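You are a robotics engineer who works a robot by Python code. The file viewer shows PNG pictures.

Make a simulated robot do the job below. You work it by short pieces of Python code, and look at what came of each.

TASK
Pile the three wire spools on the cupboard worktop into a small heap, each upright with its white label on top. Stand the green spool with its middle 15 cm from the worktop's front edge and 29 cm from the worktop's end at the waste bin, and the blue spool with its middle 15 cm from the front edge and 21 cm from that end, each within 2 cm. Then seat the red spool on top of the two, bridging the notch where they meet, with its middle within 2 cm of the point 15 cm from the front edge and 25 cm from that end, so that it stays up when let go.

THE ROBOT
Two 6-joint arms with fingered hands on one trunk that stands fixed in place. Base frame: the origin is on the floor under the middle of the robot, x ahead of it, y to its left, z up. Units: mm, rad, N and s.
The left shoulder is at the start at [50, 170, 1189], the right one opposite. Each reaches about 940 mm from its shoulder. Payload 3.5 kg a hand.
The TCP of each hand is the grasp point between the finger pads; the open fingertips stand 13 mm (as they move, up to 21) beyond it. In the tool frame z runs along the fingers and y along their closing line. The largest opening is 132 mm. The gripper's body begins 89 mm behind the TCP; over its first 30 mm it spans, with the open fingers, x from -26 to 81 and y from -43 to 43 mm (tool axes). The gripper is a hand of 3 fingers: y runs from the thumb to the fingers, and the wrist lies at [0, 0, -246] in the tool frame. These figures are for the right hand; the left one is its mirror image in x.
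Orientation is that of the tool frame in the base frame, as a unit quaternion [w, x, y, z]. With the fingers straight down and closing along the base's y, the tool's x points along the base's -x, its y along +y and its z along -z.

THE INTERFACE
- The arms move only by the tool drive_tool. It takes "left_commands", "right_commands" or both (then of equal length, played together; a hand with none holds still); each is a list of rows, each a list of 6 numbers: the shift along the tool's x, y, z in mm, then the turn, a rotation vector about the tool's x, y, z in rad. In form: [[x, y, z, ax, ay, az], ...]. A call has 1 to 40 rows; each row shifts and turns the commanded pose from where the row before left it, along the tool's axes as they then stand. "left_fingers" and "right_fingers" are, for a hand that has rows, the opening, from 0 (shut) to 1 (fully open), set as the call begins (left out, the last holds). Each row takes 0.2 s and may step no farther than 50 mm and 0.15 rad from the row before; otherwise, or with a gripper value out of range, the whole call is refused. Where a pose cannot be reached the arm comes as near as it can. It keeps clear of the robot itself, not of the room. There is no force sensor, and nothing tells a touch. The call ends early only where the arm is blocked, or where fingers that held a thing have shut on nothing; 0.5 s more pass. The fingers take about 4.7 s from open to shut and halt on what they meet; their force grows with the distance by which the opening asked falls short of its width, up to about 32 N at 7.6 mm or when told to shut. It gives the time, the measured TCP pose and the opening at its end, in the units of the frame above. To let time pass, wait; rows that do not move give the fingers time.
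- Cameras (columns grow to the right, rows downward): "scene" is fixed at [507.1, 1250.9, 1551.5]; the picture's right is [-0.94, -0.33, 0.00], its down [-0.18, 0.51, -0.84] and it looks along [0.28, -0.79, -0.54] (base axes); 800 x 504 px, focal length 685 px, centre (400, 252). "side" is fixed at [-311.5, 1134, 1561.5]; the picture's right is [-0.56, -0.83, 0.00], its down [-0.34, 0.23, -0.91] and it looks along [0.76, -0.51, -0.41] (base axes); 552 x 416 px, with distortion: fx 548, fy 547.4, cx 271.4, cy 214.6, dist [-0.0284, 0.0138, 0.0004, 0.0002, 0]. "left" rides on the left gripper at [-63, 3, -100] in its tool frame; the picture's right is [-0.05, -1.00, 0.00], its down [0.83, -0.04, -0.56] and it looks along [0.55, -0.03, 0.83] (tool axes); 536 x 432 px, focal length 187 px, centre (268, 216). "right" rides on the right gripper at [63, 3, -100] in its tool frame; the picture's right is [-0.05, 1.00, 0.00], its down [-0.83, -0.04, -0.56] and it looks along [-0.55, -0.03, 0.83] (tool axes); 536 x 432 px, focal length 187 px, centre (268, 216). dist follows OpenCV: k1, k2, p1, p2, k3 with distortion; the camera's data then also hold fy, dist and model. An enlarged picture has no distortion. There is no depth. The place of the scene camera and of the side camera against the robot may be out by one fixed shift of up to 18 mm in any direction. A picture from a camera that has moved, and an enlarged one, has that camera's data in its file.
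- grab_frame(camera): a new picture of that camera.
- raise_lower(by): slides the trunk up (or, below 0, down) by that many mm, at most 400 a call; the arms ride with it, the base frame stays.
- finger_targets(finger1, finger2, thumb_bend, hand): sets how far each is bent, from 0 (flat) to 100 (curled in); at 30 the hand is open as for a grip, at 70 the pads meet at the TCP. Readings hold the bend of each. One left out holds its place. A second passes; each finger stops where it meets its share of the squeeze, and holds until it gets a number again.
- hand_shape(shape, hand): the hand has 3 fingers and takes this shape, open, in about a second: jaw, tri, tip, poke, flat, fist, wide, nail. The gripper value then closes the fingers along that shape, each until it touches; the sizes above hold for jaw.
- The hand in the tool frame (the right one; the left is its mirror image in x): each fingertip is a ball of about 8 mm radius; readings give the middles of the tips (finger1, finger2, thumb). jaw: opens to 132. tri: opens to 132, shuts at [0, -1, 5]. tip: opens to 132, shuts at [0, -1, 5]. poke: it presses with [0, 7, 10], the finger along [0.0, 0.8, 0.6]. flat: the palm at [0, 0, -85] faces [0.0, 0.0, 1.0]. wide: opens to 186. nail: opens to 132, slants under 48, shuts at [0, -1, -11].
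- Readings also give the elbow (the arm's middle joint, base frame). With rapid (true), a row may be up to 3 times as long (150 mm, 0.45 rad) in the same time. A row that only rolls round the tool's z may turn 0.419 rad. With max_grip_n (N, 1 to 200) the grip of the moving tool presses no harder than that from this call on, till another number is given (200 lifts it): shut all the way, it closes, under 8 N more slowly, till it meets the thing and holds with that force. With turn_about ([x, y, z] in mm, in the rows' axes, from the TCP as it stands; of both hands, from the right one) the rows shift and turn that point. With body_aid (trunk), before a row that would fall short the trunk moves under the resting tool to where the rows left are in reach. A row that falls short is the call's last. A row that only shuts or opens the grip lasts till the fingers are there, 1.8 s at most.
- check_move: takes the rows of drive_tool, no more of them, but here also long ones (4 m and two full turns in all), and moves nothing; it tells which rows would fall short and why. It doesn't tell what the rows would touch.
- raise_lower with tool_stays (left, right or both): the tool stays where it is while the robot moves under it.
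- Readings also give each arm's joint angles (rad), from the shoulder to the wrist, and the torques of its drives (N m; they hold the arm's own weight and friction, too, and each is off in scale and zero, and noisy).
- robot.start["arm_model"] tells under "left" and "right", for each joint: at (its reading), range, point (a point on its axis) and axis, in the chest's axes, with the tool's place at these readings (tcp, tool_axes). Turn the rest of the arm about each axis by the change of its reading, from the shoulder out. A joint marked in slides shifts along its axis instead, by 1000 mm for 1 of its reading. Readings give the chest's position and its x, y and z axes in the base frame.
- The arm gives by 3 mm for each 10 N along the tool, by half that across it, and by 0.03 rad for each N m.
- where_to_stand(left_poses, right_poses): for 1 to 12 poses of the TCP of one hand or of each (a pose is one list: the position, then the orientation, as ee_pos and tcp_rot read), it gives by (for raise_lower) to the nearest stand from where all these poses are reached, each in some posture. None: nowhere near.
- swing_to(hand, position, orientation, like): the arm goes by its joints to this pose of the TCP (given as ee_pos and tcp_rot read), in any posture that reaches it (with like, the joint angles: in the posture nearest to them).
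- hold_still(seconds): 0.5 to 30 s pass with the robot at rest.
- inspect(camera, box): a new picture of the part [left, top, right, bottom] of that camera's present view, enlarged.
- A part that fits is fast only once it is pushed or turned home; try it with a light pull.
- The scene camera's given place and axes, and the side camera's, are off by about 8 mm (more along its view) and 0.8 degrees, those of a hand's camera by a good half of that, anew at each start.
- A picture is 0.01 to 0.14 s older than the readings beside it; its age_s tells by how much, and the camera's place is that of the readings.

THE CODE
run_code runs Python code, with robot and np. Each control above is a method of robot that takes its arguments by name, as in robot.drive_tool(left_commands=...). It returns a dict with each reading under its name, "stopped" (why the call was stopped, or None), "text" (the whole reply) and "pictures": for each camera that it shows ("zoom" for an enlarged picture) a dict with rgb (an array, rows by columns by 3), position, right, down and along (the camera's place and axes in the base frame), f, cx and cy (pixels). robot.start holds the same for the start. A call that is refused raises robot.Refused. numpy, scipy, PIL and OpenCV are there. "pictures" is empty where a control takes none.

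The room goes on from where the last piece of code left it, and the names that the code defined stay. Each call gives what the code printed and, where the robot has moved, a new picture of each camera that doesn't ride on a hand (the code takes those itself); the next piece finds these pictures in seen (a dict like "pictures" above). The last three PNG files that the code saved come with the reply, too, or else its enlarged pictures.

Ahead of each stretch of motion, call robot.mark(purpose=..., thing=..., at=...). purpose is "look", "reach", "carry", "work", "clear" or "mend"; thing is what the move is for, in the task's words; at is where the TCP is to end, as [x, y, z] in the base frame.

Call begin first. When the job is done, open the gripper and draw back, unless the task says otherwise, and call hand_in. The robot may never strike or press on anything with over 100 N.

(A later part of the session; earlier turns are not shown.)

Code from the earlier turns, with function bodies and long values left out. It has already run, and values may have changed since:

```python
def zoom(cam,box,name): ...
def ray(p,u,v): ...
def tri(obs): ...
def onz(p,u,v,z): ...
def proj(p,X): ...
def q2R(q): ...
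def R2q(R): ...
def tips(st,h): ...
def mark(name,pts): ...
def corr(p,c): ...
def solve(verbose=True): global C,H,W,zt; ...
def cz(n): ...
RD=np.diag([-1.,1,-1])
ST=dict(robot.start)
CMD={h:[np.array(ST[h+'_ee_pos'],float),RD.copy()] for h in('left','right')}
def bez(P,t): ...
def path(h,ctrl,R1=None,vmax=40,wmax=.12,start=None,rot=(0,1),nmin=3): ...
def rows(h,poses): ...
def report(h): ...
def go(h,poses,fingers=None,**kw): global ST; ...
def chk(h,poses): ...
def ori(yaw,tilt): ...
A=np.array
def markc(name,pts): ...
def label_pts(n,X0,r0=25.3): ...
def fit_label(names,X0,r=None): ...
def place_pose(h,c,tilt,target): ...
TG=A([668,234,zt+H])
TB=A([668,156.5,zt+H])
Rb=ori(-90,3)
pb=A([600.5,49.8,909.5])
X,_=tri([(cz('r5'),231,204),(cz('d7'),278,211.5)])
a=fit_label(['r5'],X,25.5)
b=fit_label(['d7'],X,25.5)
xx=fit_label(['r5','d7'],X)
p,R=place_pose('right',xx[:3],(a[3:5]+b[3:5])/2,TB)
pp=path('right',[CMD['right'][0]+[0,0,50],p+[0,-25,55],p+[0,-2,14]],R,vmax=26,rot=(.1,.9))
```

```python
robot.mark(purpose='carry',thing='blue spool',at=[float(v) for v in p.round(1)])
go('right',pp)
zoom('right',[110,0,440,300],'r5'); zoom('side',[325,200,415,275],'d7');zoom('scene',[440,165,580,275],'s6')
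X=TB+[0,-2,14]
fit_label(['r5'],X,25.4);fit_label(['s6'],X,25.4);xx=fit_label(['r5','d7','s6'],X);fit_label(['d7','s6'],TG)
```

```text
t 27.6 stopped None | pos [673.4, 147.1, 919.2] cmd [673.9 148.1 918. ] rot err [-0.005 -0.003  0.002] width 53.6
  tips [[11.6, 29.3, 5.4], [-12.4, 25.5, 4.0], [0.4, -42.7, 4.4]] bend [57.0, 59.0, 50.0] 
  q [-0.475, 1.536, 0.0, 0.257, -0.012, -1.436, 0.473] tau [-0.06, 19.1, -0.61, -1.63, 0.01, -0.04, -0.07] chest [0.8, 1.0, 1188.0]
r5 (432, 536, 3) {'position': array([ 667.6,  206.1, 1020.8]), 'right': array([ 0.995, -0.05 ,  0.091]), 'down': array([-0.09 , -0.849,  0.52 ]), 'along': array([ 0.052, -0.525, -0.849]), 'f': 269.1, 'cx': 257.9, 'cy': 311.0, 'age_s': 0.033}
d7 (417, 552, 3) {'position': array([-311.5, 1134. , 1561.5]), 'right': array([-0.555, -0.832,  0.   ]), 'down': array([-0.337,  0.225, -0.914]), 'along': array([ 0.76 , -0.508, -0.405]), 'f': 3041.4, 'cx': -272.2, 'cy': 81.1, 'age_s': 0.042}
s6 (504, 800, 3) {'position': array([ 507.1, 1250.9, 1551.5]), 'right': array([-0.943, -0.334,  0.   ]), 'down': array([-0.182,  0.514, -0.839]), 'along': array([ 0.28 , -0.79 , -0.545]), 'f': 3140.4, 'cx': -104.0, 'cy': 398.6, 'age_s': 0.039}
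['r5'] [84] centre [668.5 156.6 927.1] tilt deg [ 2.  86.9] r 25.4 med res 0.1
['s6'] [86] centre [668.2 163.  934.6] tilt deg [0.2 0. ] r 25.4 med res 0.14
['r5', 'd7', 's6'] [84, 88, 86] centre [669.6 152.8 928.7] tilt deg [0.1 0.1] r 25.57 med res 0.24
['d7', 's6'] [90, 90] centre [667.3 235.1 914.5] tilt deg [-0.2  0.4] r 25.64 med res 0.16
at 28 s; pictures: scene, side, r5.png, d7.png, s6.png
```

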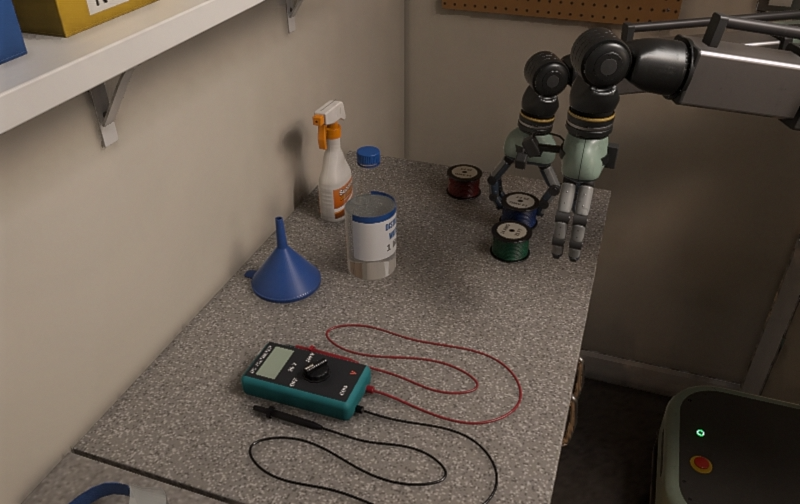

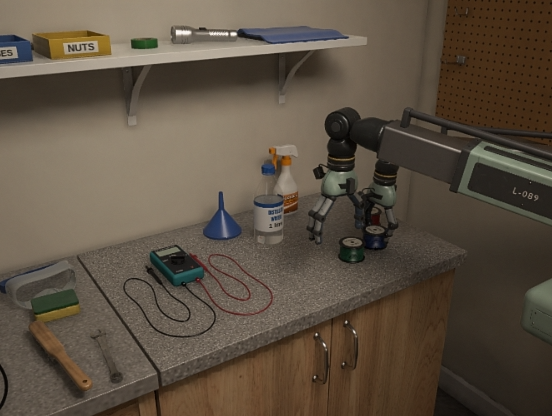

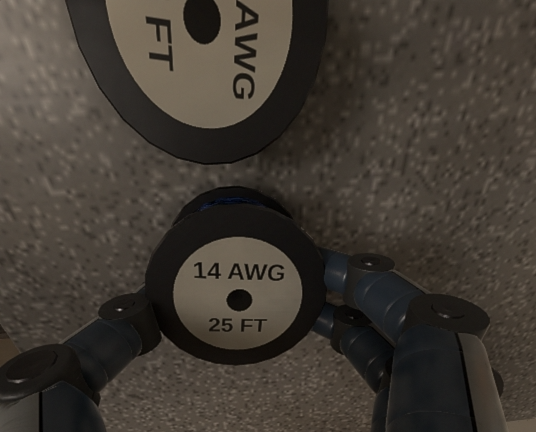

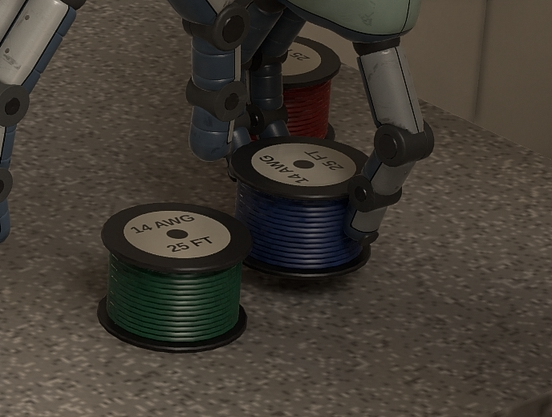

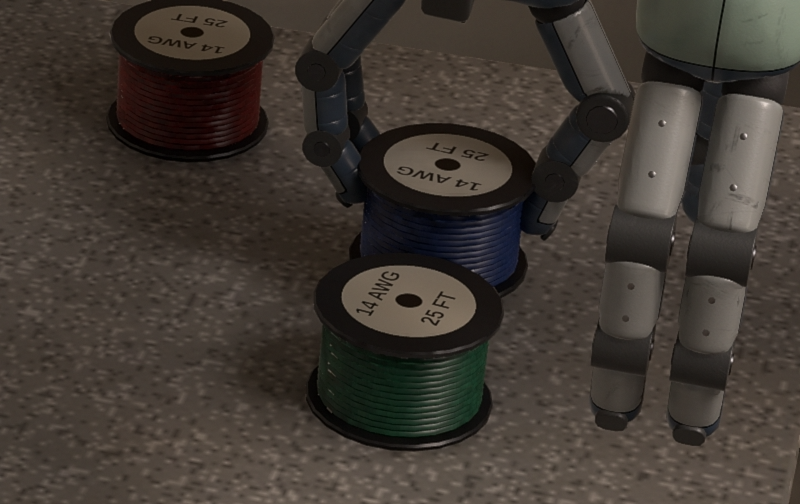

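```python
go('right',path('right',[CMD['right'][0]+[-1.2,4.2,-15.2]],nmin=4))
robot.mark(purpose='clear',thing='blue spool',at=[540,-170,1060])
go('right',[tuple(CMD['right'])],fingers=0.82)
zoom('right',[110,0,440,300],'r5'); zoom('side',[325,200,415,275],'d7');zoom('scene',[440,165,580,275],'s6')
xb=fit_label(['r5','d7','s6'],TB);xg=fit_label(['d7','s6'],TG);print(tips(ST,'right'))
```

```text
t 28.8 stopped None | pos [672.7, 151.2, 905.6] cmd [672.7 152.3 902.8] rot err [-0.005 -0.003  0.002] width 53.6
  tips [[11.6, 29.3, 5.4], [-12.4, 25.5, 4.0], [0.4, -42.7, 4.4]] bend [57.0, 59.0, 50.0] 
  q [-0.48, 1.515, 0.0, 0.257, -0.014, -1.415, 0.478] tau [-0.65, 18.17, -0.16, -1.23, 0.13, -0.18, -0.01] chest [0.7, 1.0, 1188.0]
t 30.4 stopped None | pos [672.7, 151.5, 903.7] cmd [672.7 152.3 902.8] rot err [-0.005  0.002  0.002] width 108.7
  tips [[11.6, 61.5, 5.2], [-11.2, 61.7, 4.8], [0.4, -63.6, 3.8]] bend [37.0, 37.0, 37.0] 
  q [-0.48, 1.513, 0.0, 0.257, -0.012, -1.415, 0.478] tau [-0.04, 18.47, 0.32, -1.71, -0.06, -0.19, 0.01] chest [0.7, 1.0, 1188.0]
r5 (432, 536, 3) {'position': array([ 665.6,  209.8, 1006.3]), 'right': array([ 0.995, -0.05 ,  0.091]), 'down': array([-0.091, -0.849,  0.52 ]), 'along': array([ 0.051, -0.525, -0.85 ]), 'f': 269.1, 'cx': 257.9, 'cy': 311.0, 'age_s': 0.049}
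d7 (417, 552, 3) {'position': array([-311.5, 1134. , 1561.5]), 'right': array([-0.555, -0.832,  0.   ]), 'down': array([-0.337,  0.225, -0.914]), 'along': array([ 0.76 , -0.508, -0.405]), 'f': 3041.4, 'cx': -272.2, 'cy': 81.1, 'age_s': 0.025}
s6 (504, 800, 3) {'position': array([ 507.1, 1250.9, 1551.5]), 'right': array([-0.943, -0.334,  0.   ]), 'down': array([-0.182,  0.514, -0.839]), 'along': array([ 0.28 , -0.79 , -0.545]), 'f': 3140.4, 'cx': -104.0, 'cy': 398.6, 'age_s': 0.055}
['r5', 'd7', 's6'] [84, 90, 90] centre [667.7 156.1 914.5] tilt deg [-0.3  0.4] r 25.59 med res 0.23
['d7', 's6'] [90, 90] centre [667.3 235.1 914.5] tilt deg [-0.2  0.5] r 25.64 med res 0.15
[[734.352 163.435 904.374]
 [734.645 140.635 904.054]
 [609.688 151.847 894.267]]
at 30 s; pictures: scene, side, r5.png, d7.png, s6.png
```

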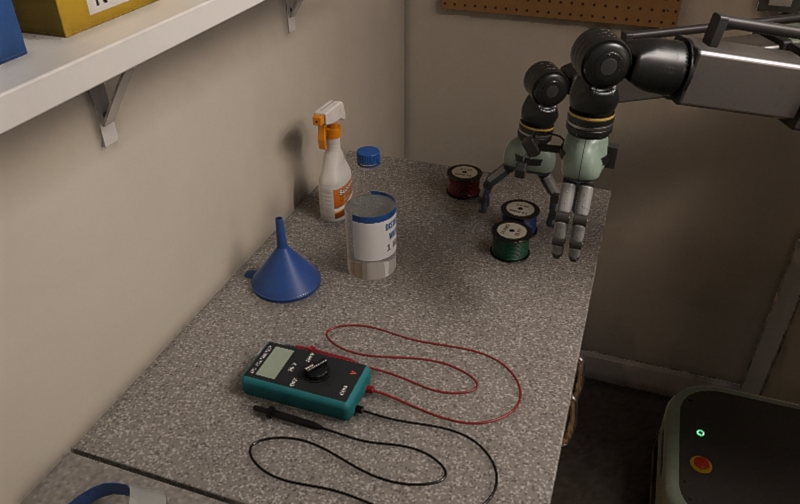

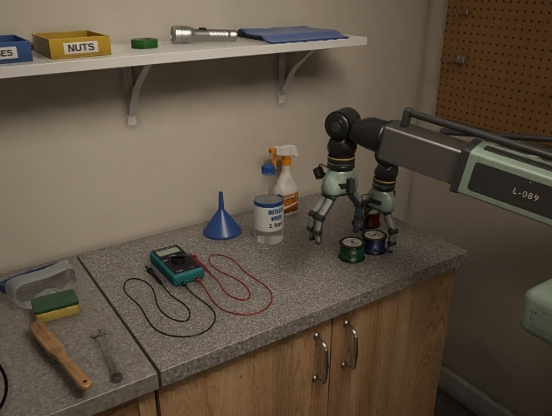

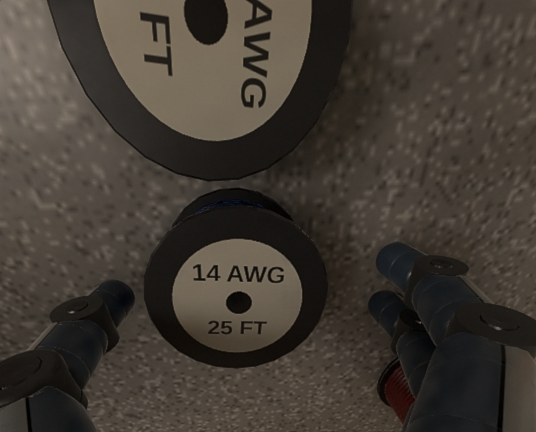

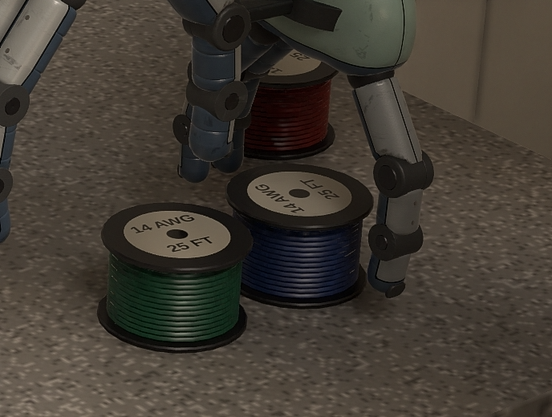

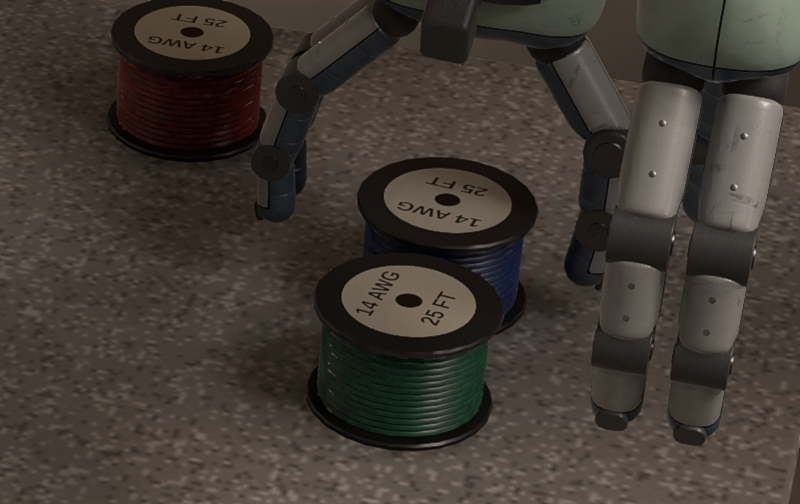

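```python
TRd=(xb[:3]+xg[:3])/2+[0,0,H];print(TRd)
Rr=ori(-164,22)
pr=A([W['red'][0],W['red'][1],890.5])-4.5*Rr[:,2];print(pr)
pre=pr-52*Rr[:,2]
pp=path('right',[[668,150,1000],pre-55*Rr[:,2],pre],Rr,wmax=.145,rot=(.15,.97));print(len(pp));chk('right',pp)
def clear(h,poses,cs):
    T=A(ST[h+'_fingertips']);out=[]
    for q,Q in poses:
        t=q+T@Q.T
        out.append(min(np.min(np.hypot(np.maximum(np.linalg.norm(t[:,:2]-c[:2],axis=1)-36,0),np.maximum(t[:,2]-c[2],0)))-8 for c in cs))
    return np.round(out)
print(clear('right',pp,[xb[:3],xg[:3],W['red']]))
chk('right',[(pre,Rr),(pr,Rr),(pr+[0,0,80],Rr),(pr+TRd-W['red']+[0,0,30],Rr),(pr+TRd-W['red'],Rr)])
```

```text
[667.495 195.587 961.467]
[799.596  49.155 894.672]
17
every row is in reach
right fingertips at the last pose, as now bent (base frame): [[810.0, -12.0, 945.0], [789.0, -18.0, 936.0], [764.0, 106.0, 941.0]]
[14. 14. 14. 14. 18. 25. 34. 41. 46. 47. 48. 48. 44. 39. 35. 31. 30.]
every row is in reach
right fingertips at the last pose, as now bent (base frame): [[695.0, 139.0, 943.0], [674.0, 133.0, 934.0], [649.0, 257.0, 940.0]]
at 30 s; pictures: scene, side
```

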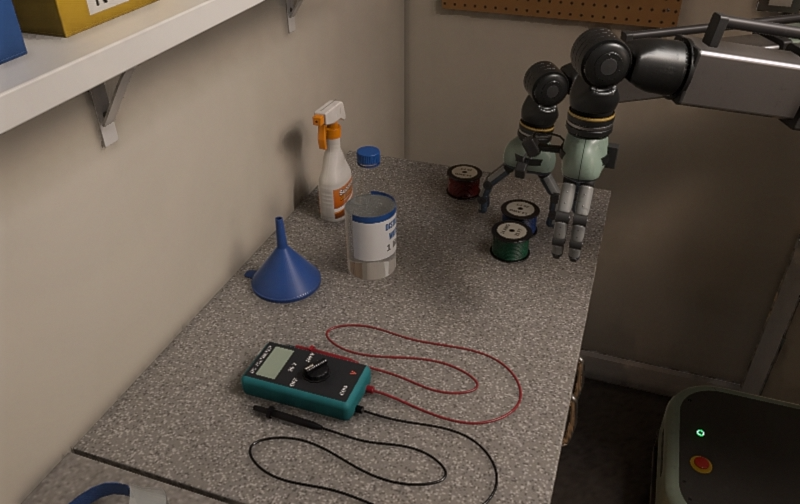

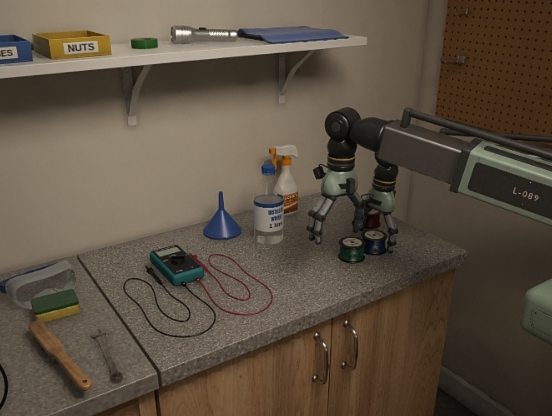

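```python
robot.mark(purpose='reach',thing='red spool',at=[float(v) for v in pr.round(1)])
go('right',pp)
zoom('right',[100,60,440,330],'r5'); zoom('side',[325,175,435,270],'d7');zoom('scene',[400,120,580,275],'s6')
for n in ['r5','d7','s6']: markc(n,[W['red'],xb[:3],xg[:3]])
xx=fit_label(['r5','d7','s6'],W['red'])
```

```text
t 34.2 stopped None | pos [780.5, 44.1, 944.7] cmd [780.9  43.8 942.9] rot err [-0.004  0.006 -0.002] width 108.7
  tips [[11.6, 61.5, 5.2], [-11.2, 61.7, 4.8], [0.4, -63.6, 3.8]] bend [37.0, 37.0, 37.0] 
  q [-0.284, 1.55, 0.0, 0.25, -0.005, -1.169, 1.58] tau [-0.72, 18.66, -0.06, -0.64, -0.16, 0.15, -0.01] chest [0.8, 0.9, 1188.0]
r5 (432, 536, 3) {'position': array([ 802.3,   45.8, 1059.8]), 'right': array([ 0.226, -0.974, -0.017]), 'down': array([-0.952, -0.224,  0.208]), 'along': array([-0.207, -0.031, -0.978]), 'f': 294.6, 'cx': 264.8, 'cy': 249.1, 'age_s': 0.032}
d7 (417, 552, 3) {'position': array([-311.5, 1134. , 1561.5]), 'right': array([-0.555, -0.832,  0.   ]), 'down': array([-0.337,  0.225, -0.914]), 'along': array([ 0.76 , -0.508, -0.405]), 'f': 2396.3, 'cx': -199.8, 'cy': 173.9, 'age_s': 0.042}
s6 (504, 800, 3) {'position': array([ 507.1, 1250.9, 1551.5]), 'right': array([-0.943, -0.334,  0.   ]), 'down': array([-0.182,  0.514, -0.839]), 'along': array([ 0.28 , -0.79 , -0.545]), 'f': 2228.7, 'cx': 107.4, 'cy': 429.2, 'age_s': 0.039}
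r5 [801.  50. 914.] 256.3 180.2
r5 [668. 156. 914.] 22.0 372.2
r5 [667. 235. 914.] -119.3 343.1
d7 [801.  50. 914.] 230.3 154.7
d7 [668. 156. 914.] 250.0 262.0
d7 [667. 235. 914.] 153.6 293.9
s6 [801.  50. 914.] 317.4 169.1
s6 [668. 156. 914.] 498.5 288.0
s6 [667. 235. 914.] 470.8 359.4
['r5', 'd7', 's6'] [90, 70, 72] centre [800.3  49.9 914.6] tilt deg [0.5 1.5] r 25.52 med res 0.28
at 34 s; pictures: scene, side, r5.png, d7.png, s6.png
```

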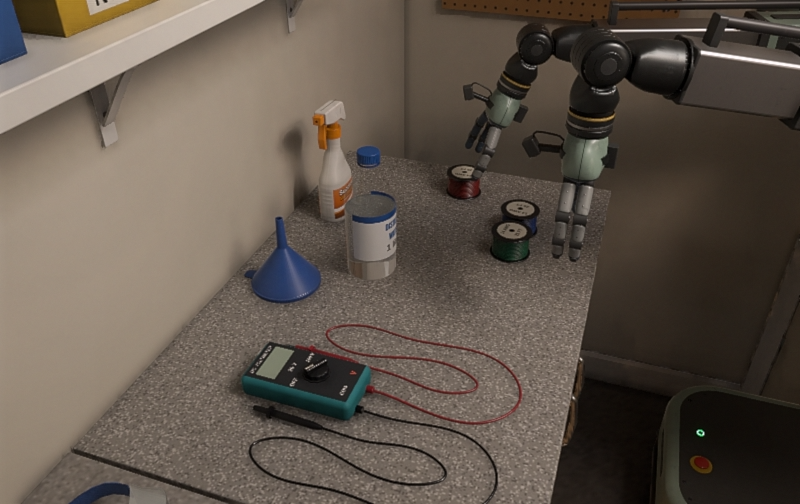

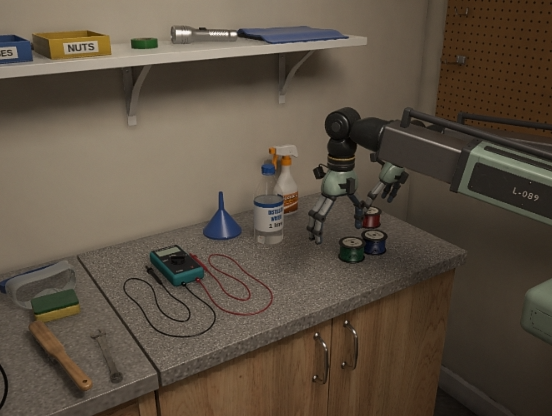

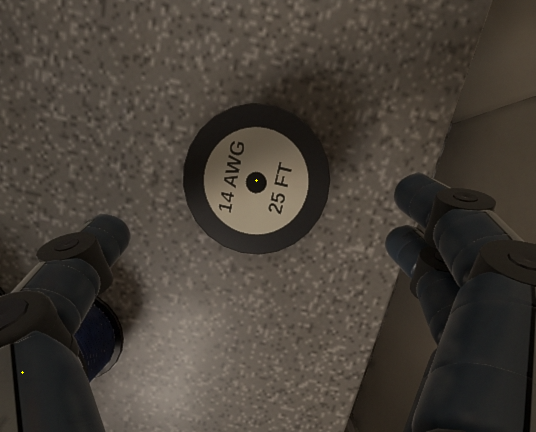

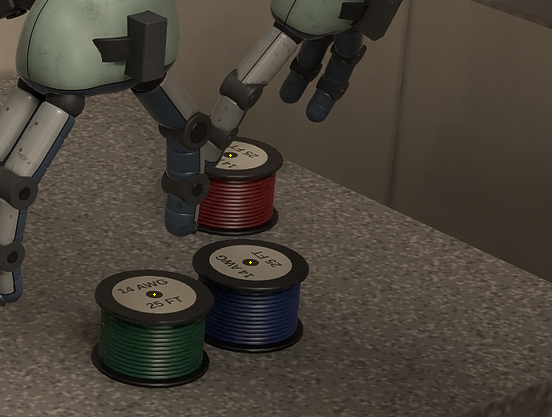

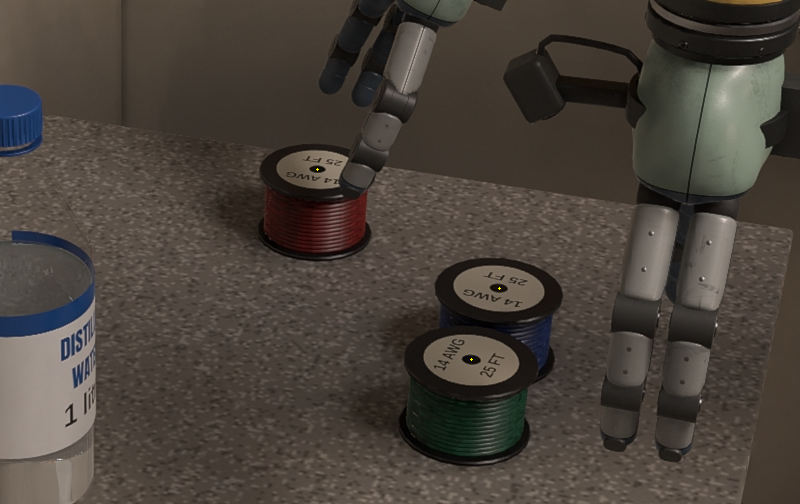

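```python
pr2=A([800.4,49.9,890.0])-4.5*Rr[:,2]+3*Rr[:,1]
go('right',path('right',[pr2],nmin=4))
go('right',[tuple(CMD['right'])],fingers=0,max_grip_n=18)
zoom('right',[130,100,420,330],'r5'); zoom('side',[335,180,420,250],'d7');zoom('scene',[400,130,535,220],'s6')
xx=fit_label(['r5','d7','s6'],W['red']);xx=fit_label(['r5','d7','s6'],xx[:3])
```

```text
t 35.4 stopped None | pos [799.4, 45.1, 895.8] cmd [799.6  46.6 894.2] rot err [-0.003  0.004 -0.002] width 108.7
  tips [[11.6, 61.5, 5.2], [-11.2, 61.7, 4.8], [0.4, -63.6, 3.8]] bend [37.0, 37.0, 37.0] 
  q [-0.283, 1.48, 0.0, 0.271, -0.005, -1.1, 1.576] tau [-0.69, 18.49, -0.09, -2.69, -0.03, 0.13, -0.01] chest [0.8, 0.9, 1188.0]
t 39.1 stopped None | pos [799.1, 44.9, 896.1] cmd [799.6  46.6 894.2] rot err [-0.005  0.004 -0.004] width 53.1
  tips [[11.9, 26.3, 5.1], [-11.7, 24.7, 5.3], [0.4, -45.5, 4.1]] bend [59.0, 60.0, 48.0] 
  q [-0.283, 1.48, 0.0, 0.271, -0.007, -1.1, 1.578] tau [-1.02, 18.19, 0.2, -0.84, 0.15, 0.13, 0.12] chest [0.6, 0.8, 1188.0]
r5 (432, 536, 3) {'position': array([ 818.8,   48.9, 1012.6]), 'right': array([ 0.226, -0.974, -0.015]), 'down': array([-0.953, -0.224,  0.206]), 'along': array([-0.204, -0.033, -0.978]), 'f': 345.4, 'cx': 255.1, 'cy': 217.8, 'age_s': 0.049}
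d7 (417, 552, 3) {'position': array([-311.5, 1134. , 1561.5]), 'right': array([-0.555, -0.832,  0.   ]), 'down': array([-0.337,  0.225, -0.914]), 'along': array([ 0.76 , -0.508, -0.405]), 'f': 3258.9, 'cx': -356.1, 'cy': 206.3, 'age_s': 0.025}
s6 (504, 800, 3) {'position': array([ 507.1, 1250.9, 1551.5]), 'right': array([-0.943, -0.334,  0.   ]), 'down': array([-0.182,  0.514, -0.839]), 'along': array([ 0.28 , -0.79 , -0.545]), 'f': 3838.3, 'cx': 22.0, 'cy': 683.2, 'age_s': 0.055}
['r5', 'd7', 's6'] [39, 50, 62] centre [800.3  52.2 915.9] tilt deg [ 0.7 -2.5] r 24.98 med res 0.31
['r5', 'd7', 's6'] [76, 56, 62] centre [799.4  53.7 916.8] tilt deg [ 0.6 -3.1] r 25.48 med res 0.39
at 39 s; pictures: scene, side, r5.png, d7.png, s6.png
```

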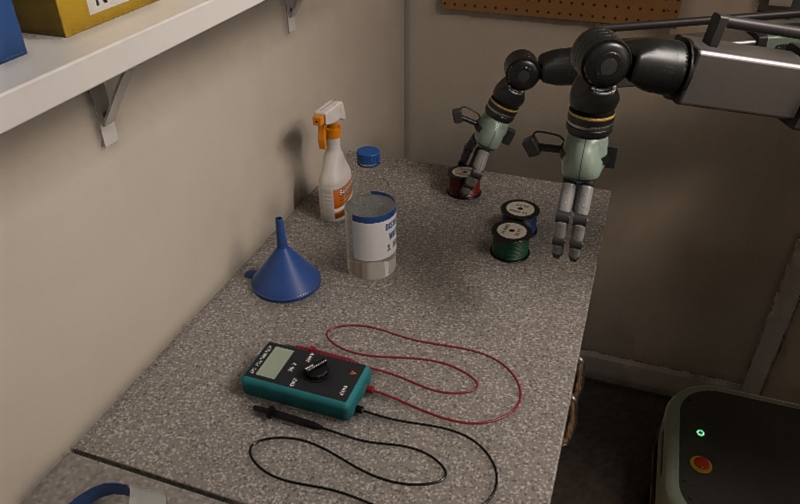

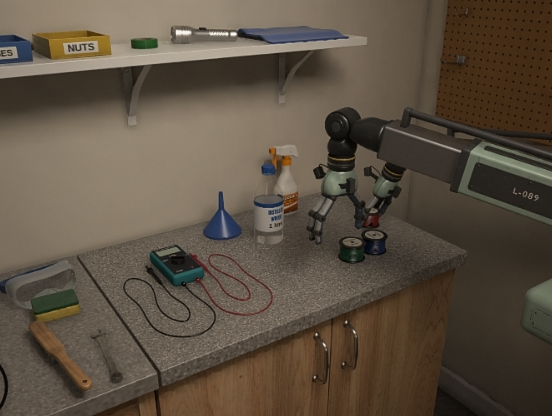

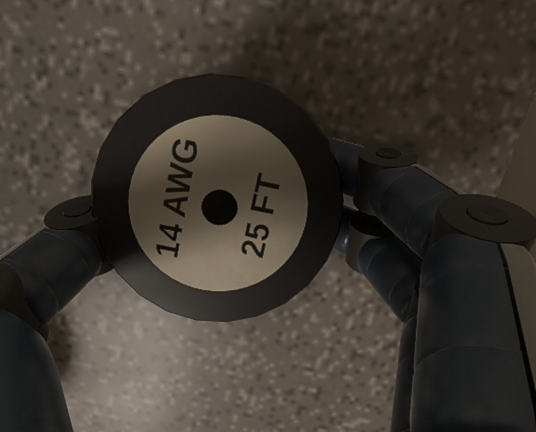

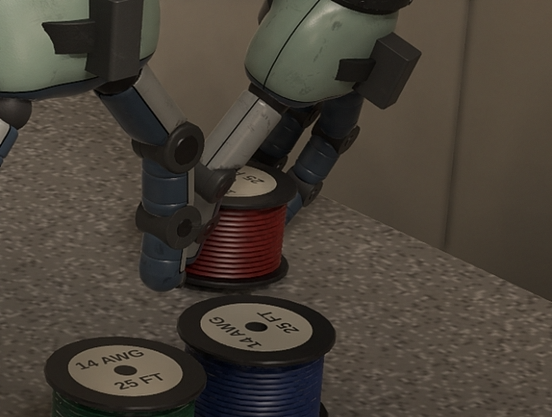

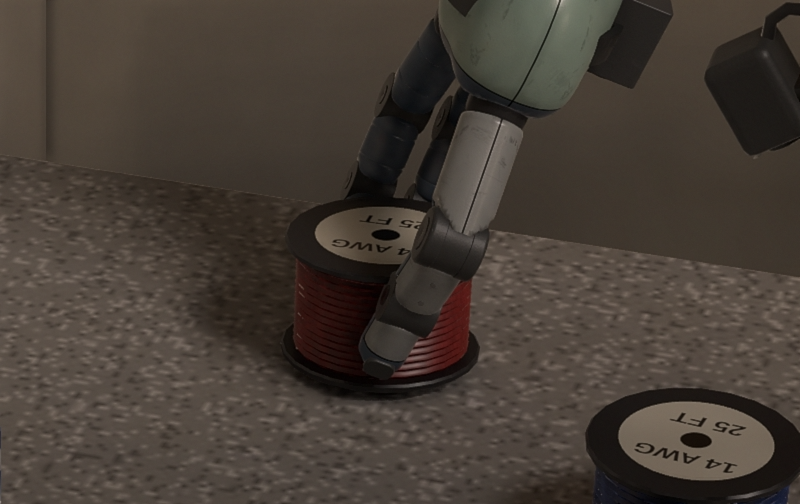

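```python
xx=fit_label(['r5','d7','s6'],xx[:3])
p,R=place_pose('right',xx[:3],xx[3:5],TRd);print(p,R[:,2])
pp=path('right',[CMD['right'][0]+[-10,3,105],p+[8,-8,65],p+[0,0,15]],R,vmax=26,rot=(.1,.9))
off=TRd-p
cl=[(round(np.linalg.norm((q+off)[:2]-xb[:2])-72),round((q+off)[2]-2*H-zt)) for q,Q in pp];print(cl)
assert all(a>30 or b>13 for a,b in cl)
t=robot.check_move(right_commands=rows('right',pp))['text'];assert 'every row' in t,t
robot.mark(purpose='carry',thing='red spool',at=[float(v) for v in p.round(1)])
go('right',pp)
zoom('right',[110,80,430,340],'r5'); zoom('side',[310,185,415,275],'d7');zoom('scene',[440,155,580,275],'s6')
xx=fit_label(['r5','d7','s6'],TRd+[0,0,15]);xx=fit_label(['r5','d7','s6'],xx[:3])
```

```text
['r5', 'd7', 's6'] [89, 54, 61] centre [799.2  54.  917. ] tilt deg [ 0.7 -3.1] r 25.61 med res 0.47
[667.654 185.348 941.122] [ 0.372  0.053 -0.927]
[(93, -44), (91, -35), (87, -22), (79, -6), (66, 10), (48, 24), (26, 35), (4, 42), (-18, 45), (-36, 45), (-45, 41), (-42, 35), (-36, 26), (-33, 18), (-32, 15)]
t 42.5 stopped None | pos [667.2, 185.7, 957.8] cmd [667.7 185.3 956.1] rot err [-0.001  0.007 -0.002] width 52.8
  tips [[12.1, 24.3, 4.7], [-11.7, 24.7, 5.3], [0.4, -45.5, 4.1]] bend [60.0, 60.0, 48.0] 
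  q [-0.578, 1.569, 0.0, 0.208, -0.168, -1.227, 1.89] tau [-0.44, 18.36, 0.05, -0.81, -0.19, 0.15, 0.04] chest [0.8, 1.1, 1188.0]
r5 (432, 536, 3) {'position': array([ 685.9,  194.5, 1073.9]), 'right': array([ 0.228, -0.973,  0.035]), 'down': array([-0.954, -0.216,  0.208]), 'along': array([-0.195, -0.081, -0.977]), 'f': 310.5, 'cx': 264.7, 'cy': 226.0, 'age_s': 0.049}
d7 (417, 552, 3) {'position': array([-311.5, 1134. , 1561.5]), 'right': array([-0.555, -0.832,  0.   ]), 'down': array([-0.337,  0.225, -0.914]), 'along': array([ 0.76 , -0.508, -0.405]), 'f': 2534.1, 'cx': -146.1, 'cy': 137.2, 'age_s': 0.025}
s6 (504, 800, 3) {'position': array([ 507.1, 1250.9, 1551.5]), 'right': array([-0.943, -0.334,  0.   ]), 'down': array([-0.182,  0.514, -0.839]), 'along': array([ 0.28 , -0.79 , -0.545]), 'f': 2878.7, 'cx': -62.0, 'cy': 407.4, 'age_s': 0.055}
['r5', 'd7', 's6'] [90, 46, 69] centre [665.6 194.2 977.1] tilt deg [ 2.2 -0.4] r 25.49 med res 0.2
['r5', 'd7', 's6'] [90, 45, 69] centre [665.6 194.2 977. ] tilt deg [ 2.2 -0.7] r 25.53 med res 0.19
at 43 s; pictures: scene, side, r5.png, d7.png, s6.png
```

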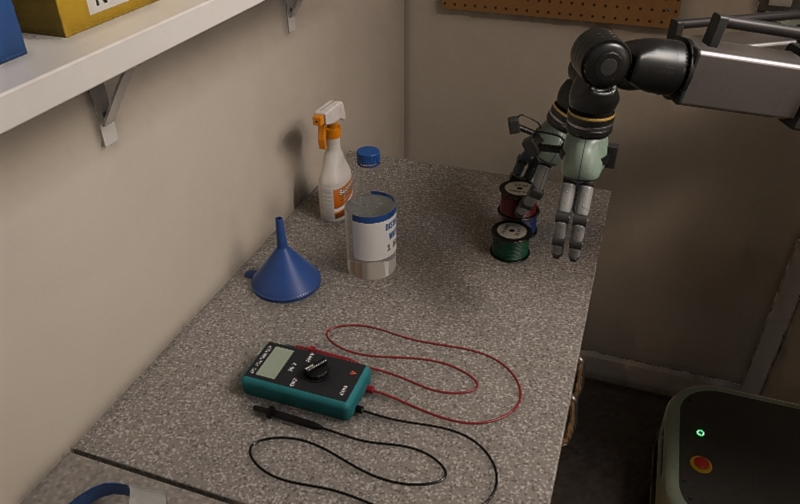

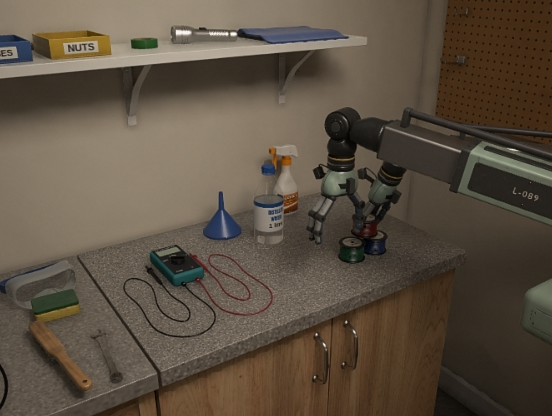

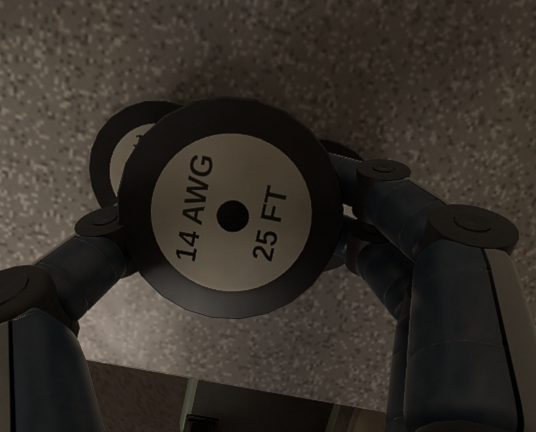

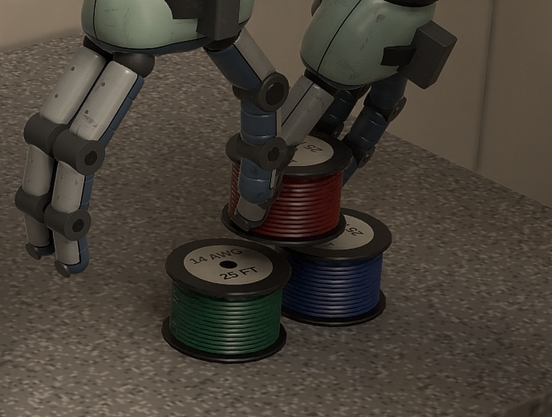

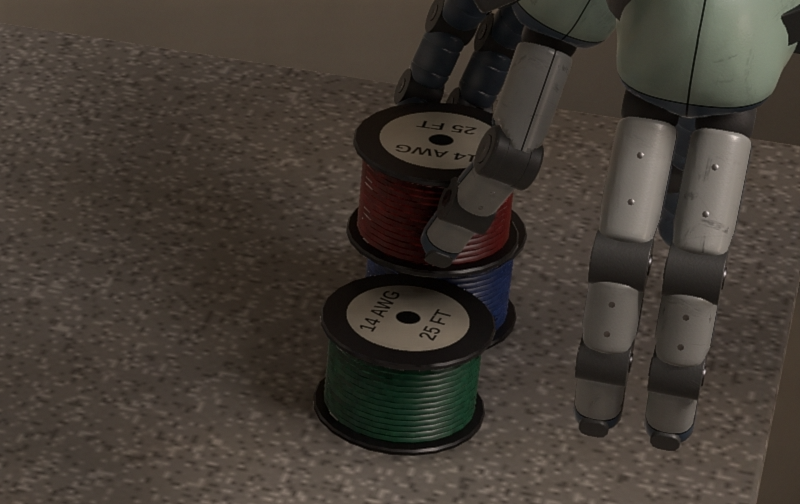

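```python
p,R=place_pose('right',xx[:3],xx[3:5],TRd);print(p)
go('right',path('right',[p+[0.3,0,-2.0]],R,nmin=5))
zoom('right',[110,80,430,340],'r5'); zoom('side',[310,185,415,275],'d7');zoom('scene',[440,155,580,275],'s6')
xx=fit_label(['r5','d7','s6'],TRd)
```

```text
[669.777 186.854 942.463]
t 43.9 stopped None | pos [669.4, 186.5, 942.2] cmd [670.1 186.9 940.5] rot err [-0.001  0.001 -0.002] width 52.8
  tips [[12.1, 24.3, 4.7], [-11.7, 24.7, 5.3], [0.4, -45.5, 4.1]] bend [60.0, 60.0, 48.0] 
  q [-0.586, 1.538, 0.0, 0.204, -0.206, -1.171, 1.913] tau [0.04, 18.58, -0.4, -1.09, -0.36, 0.27, -0.02] chest [0.8, 1.1, 1188.0]
r5 (432, 536, 3) {'position': array([ 683.6,  196.1, 1058.2]), 'right': array([ 0.227, -0.972,  0.056]), 'down': array([-0.962, -0.214,  0.172]), 'along': array([-0.156, -0.093, -0.983]), 'f': 310.5, 'cx': 264.7, 'cy': 226.0, 'age_s': 0.032}
d7 (417, 552, 3) {'position': array([-311.5, 1134. , 1561.5]), 'right': array([-0.555, -0.832,  0.   ]), 'down': array([-0.337,  0.225, -0.914]), 'along': array([ 0.76 , -0.508, -0.405]), 'f': 2534.1, 'cx': -146.1, 'cy': 137.2, 'age_s': 0.042}
s6 (504, 800, 3) {'position': array([ 507.1, 1250.9, 1551.5]), 'right': array([-0.943, -0.334,  0.   ]), 'down': array([-0.182,  0.514, -0.839]), 'along': array([ 0.28 , -0.79 , -0.545]), 'f': 2878.7, 'cx': -62.0, 'cy': 407.4, 'age_s': 0.038}
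['r5', 'd7', 's6'] [90, 50, 71] centre [667.4 194.7 961.1] tilt deg [0.2 0.4] r 25.37 med res 0.27
at 44 s; pictures: scene, side, r5.png, d7.png, s6.png
```

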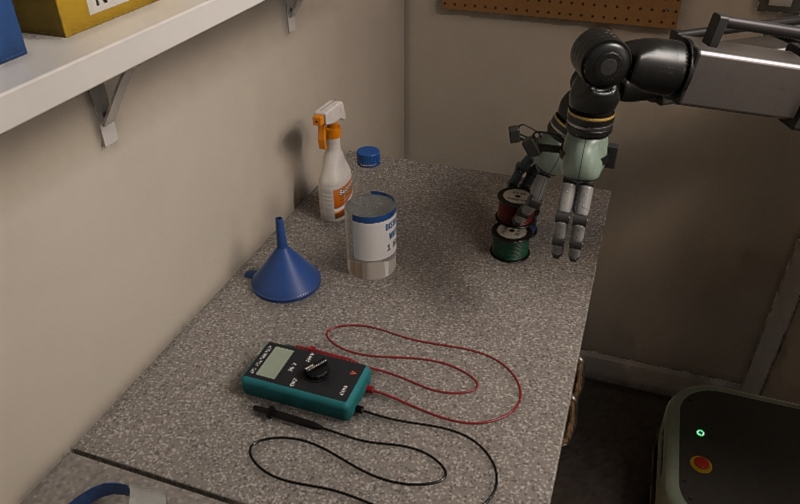

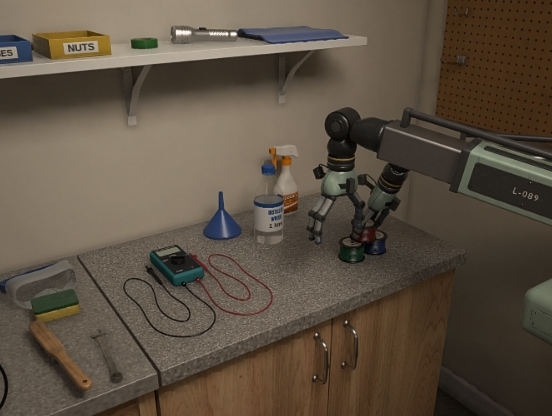

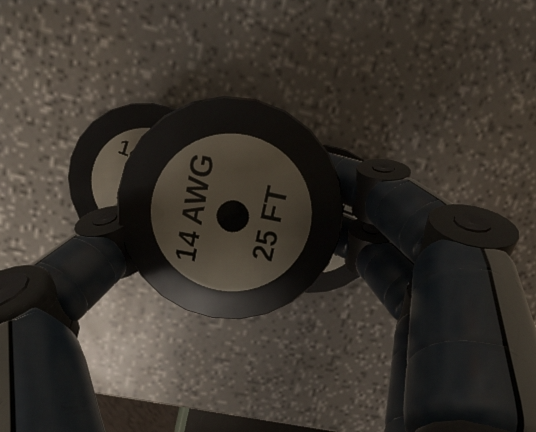

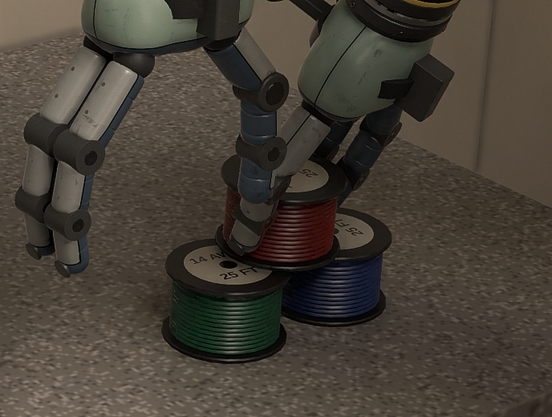

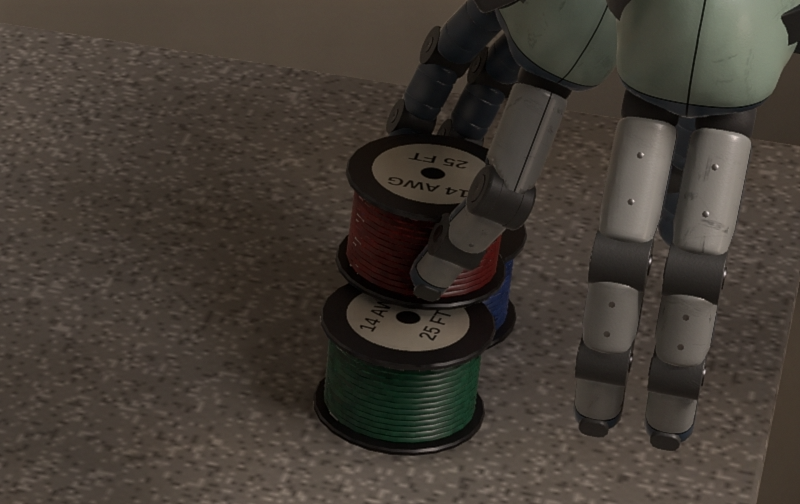

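```python
robot.mark(purpose='clear',thing='red spool',at=[570,80,1090])
go('right',[tuple(CMD['right'])],fingers=0.9)
zoom('right',[100,80,440,340],'r5'); zoom('side',[310,185,415,275],'d7');zoom('scene',[440,155,580,275],'s6')
xx=fit_label(['r5','d7','s6'],TRd);print(tips(ST,'right'))
p0,R0=CMD['right']
pp=path('right',[p0-R0[:,2]*80,p0-R0[:,2]*120,[570,80,1090]]);print(clear('right',pp,[xb[:3],xg[:3],xx[:3]]));chk('right',pp)
```

```text
t 45.5 stopped None | pos [669.1, 186.5, 941.8] cmd [670.1 186.9 940.5] rot err [ 0.     0.002 -0.   ] width 118.4
  tips [[11.4, 67.5, 5.0], [-12.1, 68.7, 4.9], [0.7, -69.8, 2.7]] bend [34.0, 34.0, 34.0] 
  q [-0.586, 1.538, 0.0, 0.204, -0.206, -1.169, 1.913] tau [0.0, 17.71, -0.18, -0.83, -0.24, 0.05, -0.02] chest [0.6, 1.1, 1188.0]
r5 (432, 536, 3) {'position': array([ 683.2,  196.1, 1057.8]), 'right': array([ 0.227, -0.972,  0.056]), 'down': array([-0.962, -0.214,  0.172]), 'along': array([-0.155, -0.093, -0.984]), 'f': 294.6, 'cx': 264.8, 'cy': 225.5, 'age_s': 0.032}
d7 (417, 552, 3) {'position': array([-311.5, 1134. , 1561.5]), 'right': array([-0.555, -0.832,  0.   ]), 'down': array([-0.337,  0.225, -0.914]), 'along': array([ 0.76 , -0.508, -0.405]), 'f': 2534.1, 'cx': -146.1, 'cy': 137.2, 'age_s': 0.042}
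s6 (504, 800, 3) {'position': array([ 507.1, 1250.9, 1551.5]), 'right': array([-0.943, -0.334,  0.   ]), 'down': array([-0.182,  0.514, -0.839]), 'along': array([ 0.28 , -0.79 , -0.545]), 'f': 2878.7, 'cx': -62.0, 'cy': 407.4, 'age_s': 0.038}
['r5', 'd7', 's6'] [90, 48, 71] centre [667.8 194.9 960. ] tilt deg [1.1 1.7] r 25.37 med res 0.23
[[699.493 125.176 946.978]
 [679.272 117.432 937.767]
 [651.757 253.746 934.25 ]]
[ 17.  20.  32.  58.  83. 105. 124. 138. 143.]
every row is in reach
right fingertips at the last pose, as now bent (base frame): [[601.0, 18.0, 1097.0], [580.0, 12.0, 1088.0], [553.0, 146.0, 1083.0]]
at 45 s; pictures: scene, side, r5.png, d7.png, s6.png
```

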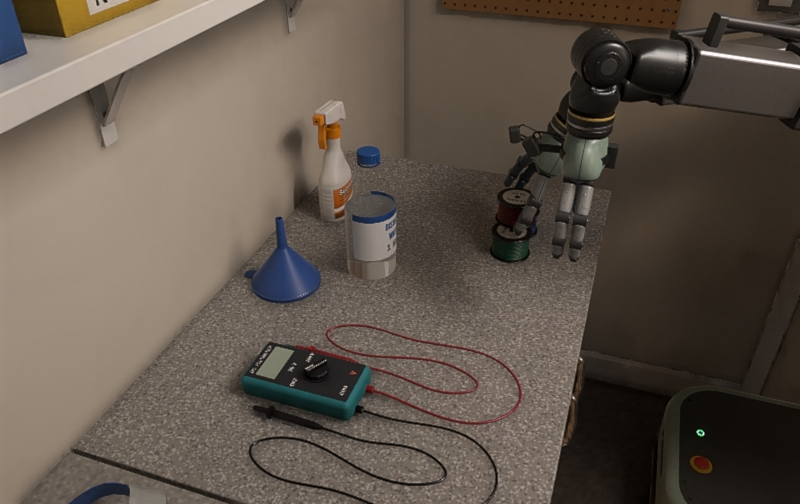

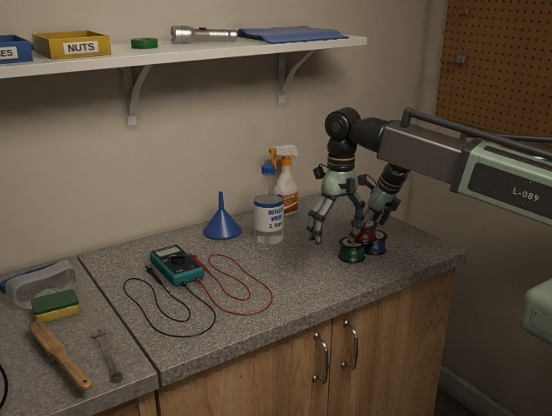

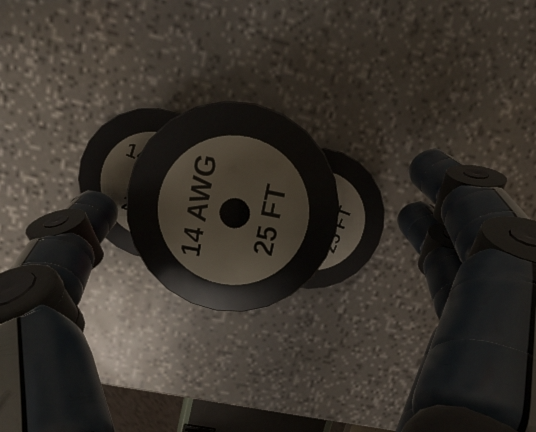

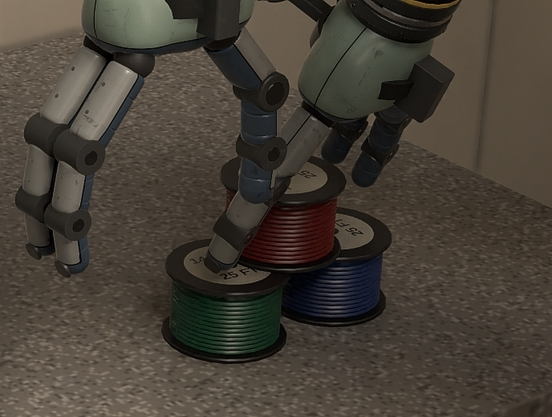

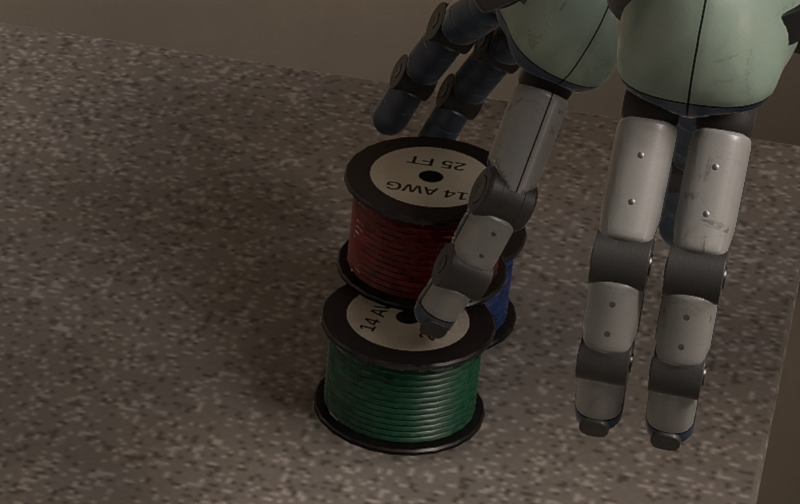

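```python
go('right',pp,fingers=1.0)
zoom('right',[40,20,300,220],'r5'); zoom('side',[310,185,415,275],'d7');zoom('scene',[440,155,580,275],'s6')
for k,X in [('red',TRd),('green',xg[:3]),('blue',xb[:3])]:
    x=fit_label(['r5','d7','s6'],X);print(k,'from front',round(x[0]-517.8,1),'from bin end',round(x[1]+54.6,1),'top above worktop',round(x[2]-zt,1))
```

```text
t 47.7 stopped None | pos [568.7, 80.3, 1091.3] cmd [ 570.   80. 1090.] rot err [ 0.     0.002 -0.   ] width 131.1
  tips [[11.9, 73.7, 5.0], [-12.7, 74.0, 4.3], [0.1, -75.9, 3.7]] bend [30.0, 30.0, 30.0] 
  q [-0.518, 1.831, 0.0, 0.08, -0.164, -1.445, 1.785] tau [0.17, 14.68, 0.32, 6.36, -0.32, -0.04, 0.04] chest [0.5, 0.9, 1188.0]
r5 (432, 536, 3) {'position': array([ 583.7,   89. , 1207.6]), 'right': array([ 0.226, -0.973,  0.053]), 'down': array([-0.962, -0.214,  0.173]), 'along': array([-0.157, -0.09 , -0.984]), 'f': 385.3, 'cx': 470.0, 'cy': 413.9, 'age_s': 0.032}
d7 (417, 552, 3) {'position': array([-311.5, 1134. , 1561.5]), 'right': array([-0.555, -0.832,  0.   ]), 'down': array([-0.337,  0.225, -0.914]), 'along': array([ 0.76 , -0.508, -0.405]), 'f': 2534.1, 'cx': -146.1, 'cy': 137.2, 'age_s': 0.042}
s6 (504, 800, 3) {'position': array([ 507.1, 1250.9, 1551.5]), 'right': array([-0.943, -0.334,  0.   ]), 'down': array([-0.182,  0.514, -0.839]), 'along': array([ 0.28 , -0.79 , -0.545]), 'f': 2878.7, 'cx': -62.0, 'cy': 407.4, 'age_s': 0.038}
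['r5', 'd7', 's6'] [90, 58, 85] centre [669.7 194.9 959.6] tilt deg [-0.2  0.5] r 25.67 med res 0.34
red from front 151.9 from bin end 249.5 top above worktop 92.3
['r5', 'd7', 's6'] [47, 63, 71] centre [667.3 234.8 914.7] tilt deg [-0.2  1.6] r 25.75 med res 0.28
green from front 149.5 from bin end 289.4 top above worktop 47.5
['r5', 'd7', 's6'] [53, 48, 23] centre [666.4 155.3 914.8] tilt deg [-1.5  1.2] r 24.15 med res 0.53
blue from front 148.6 from bin end 209.9 top above worktop 47.5
at 48 s; pictures: scene, side, r5.png, d7.png, s6.png
```

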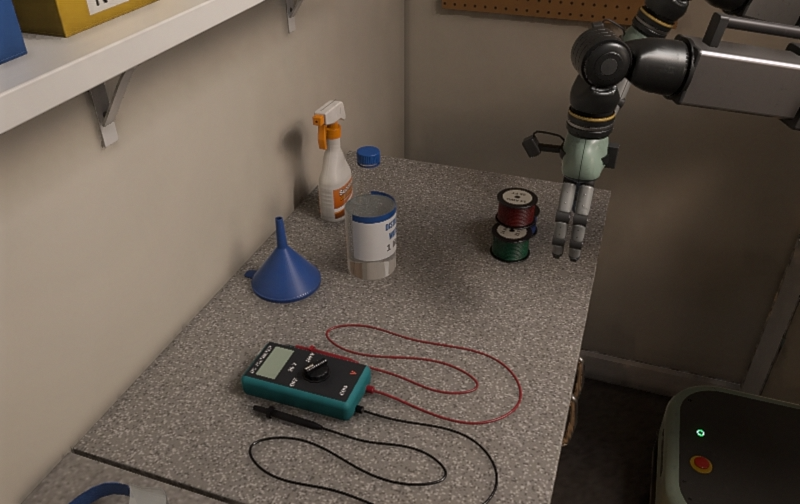

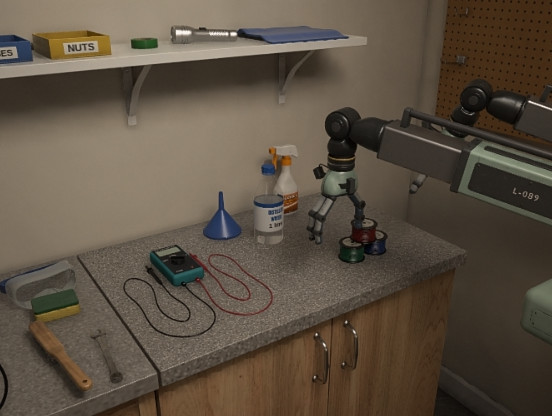

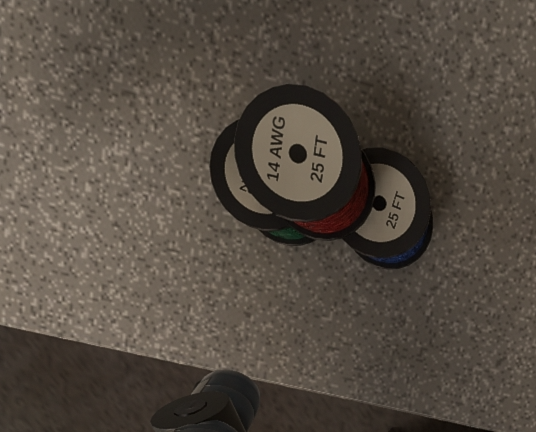

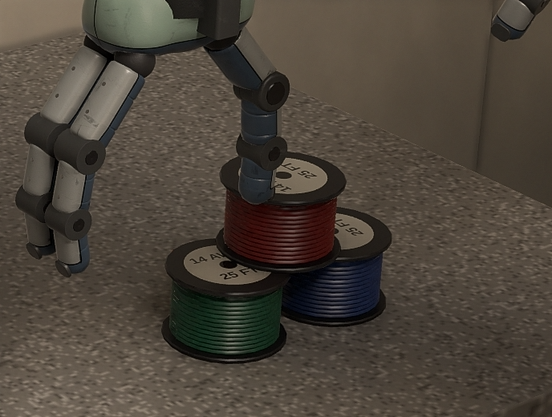

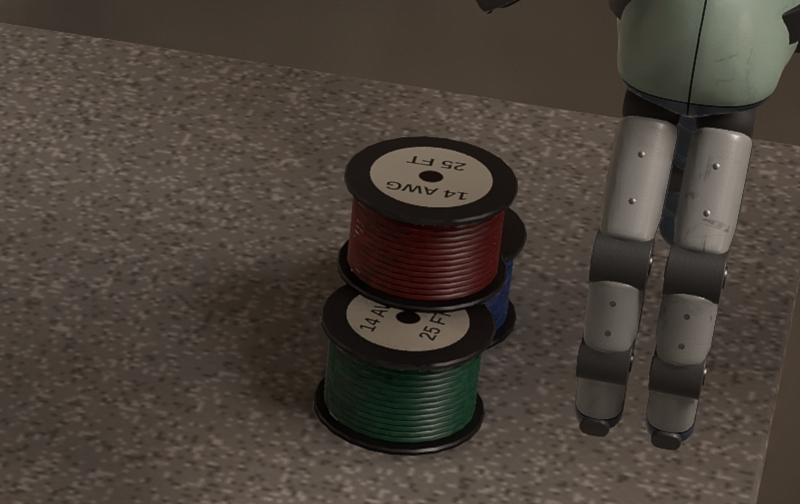

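Request:
hand_in()

```text
Handed in.
```

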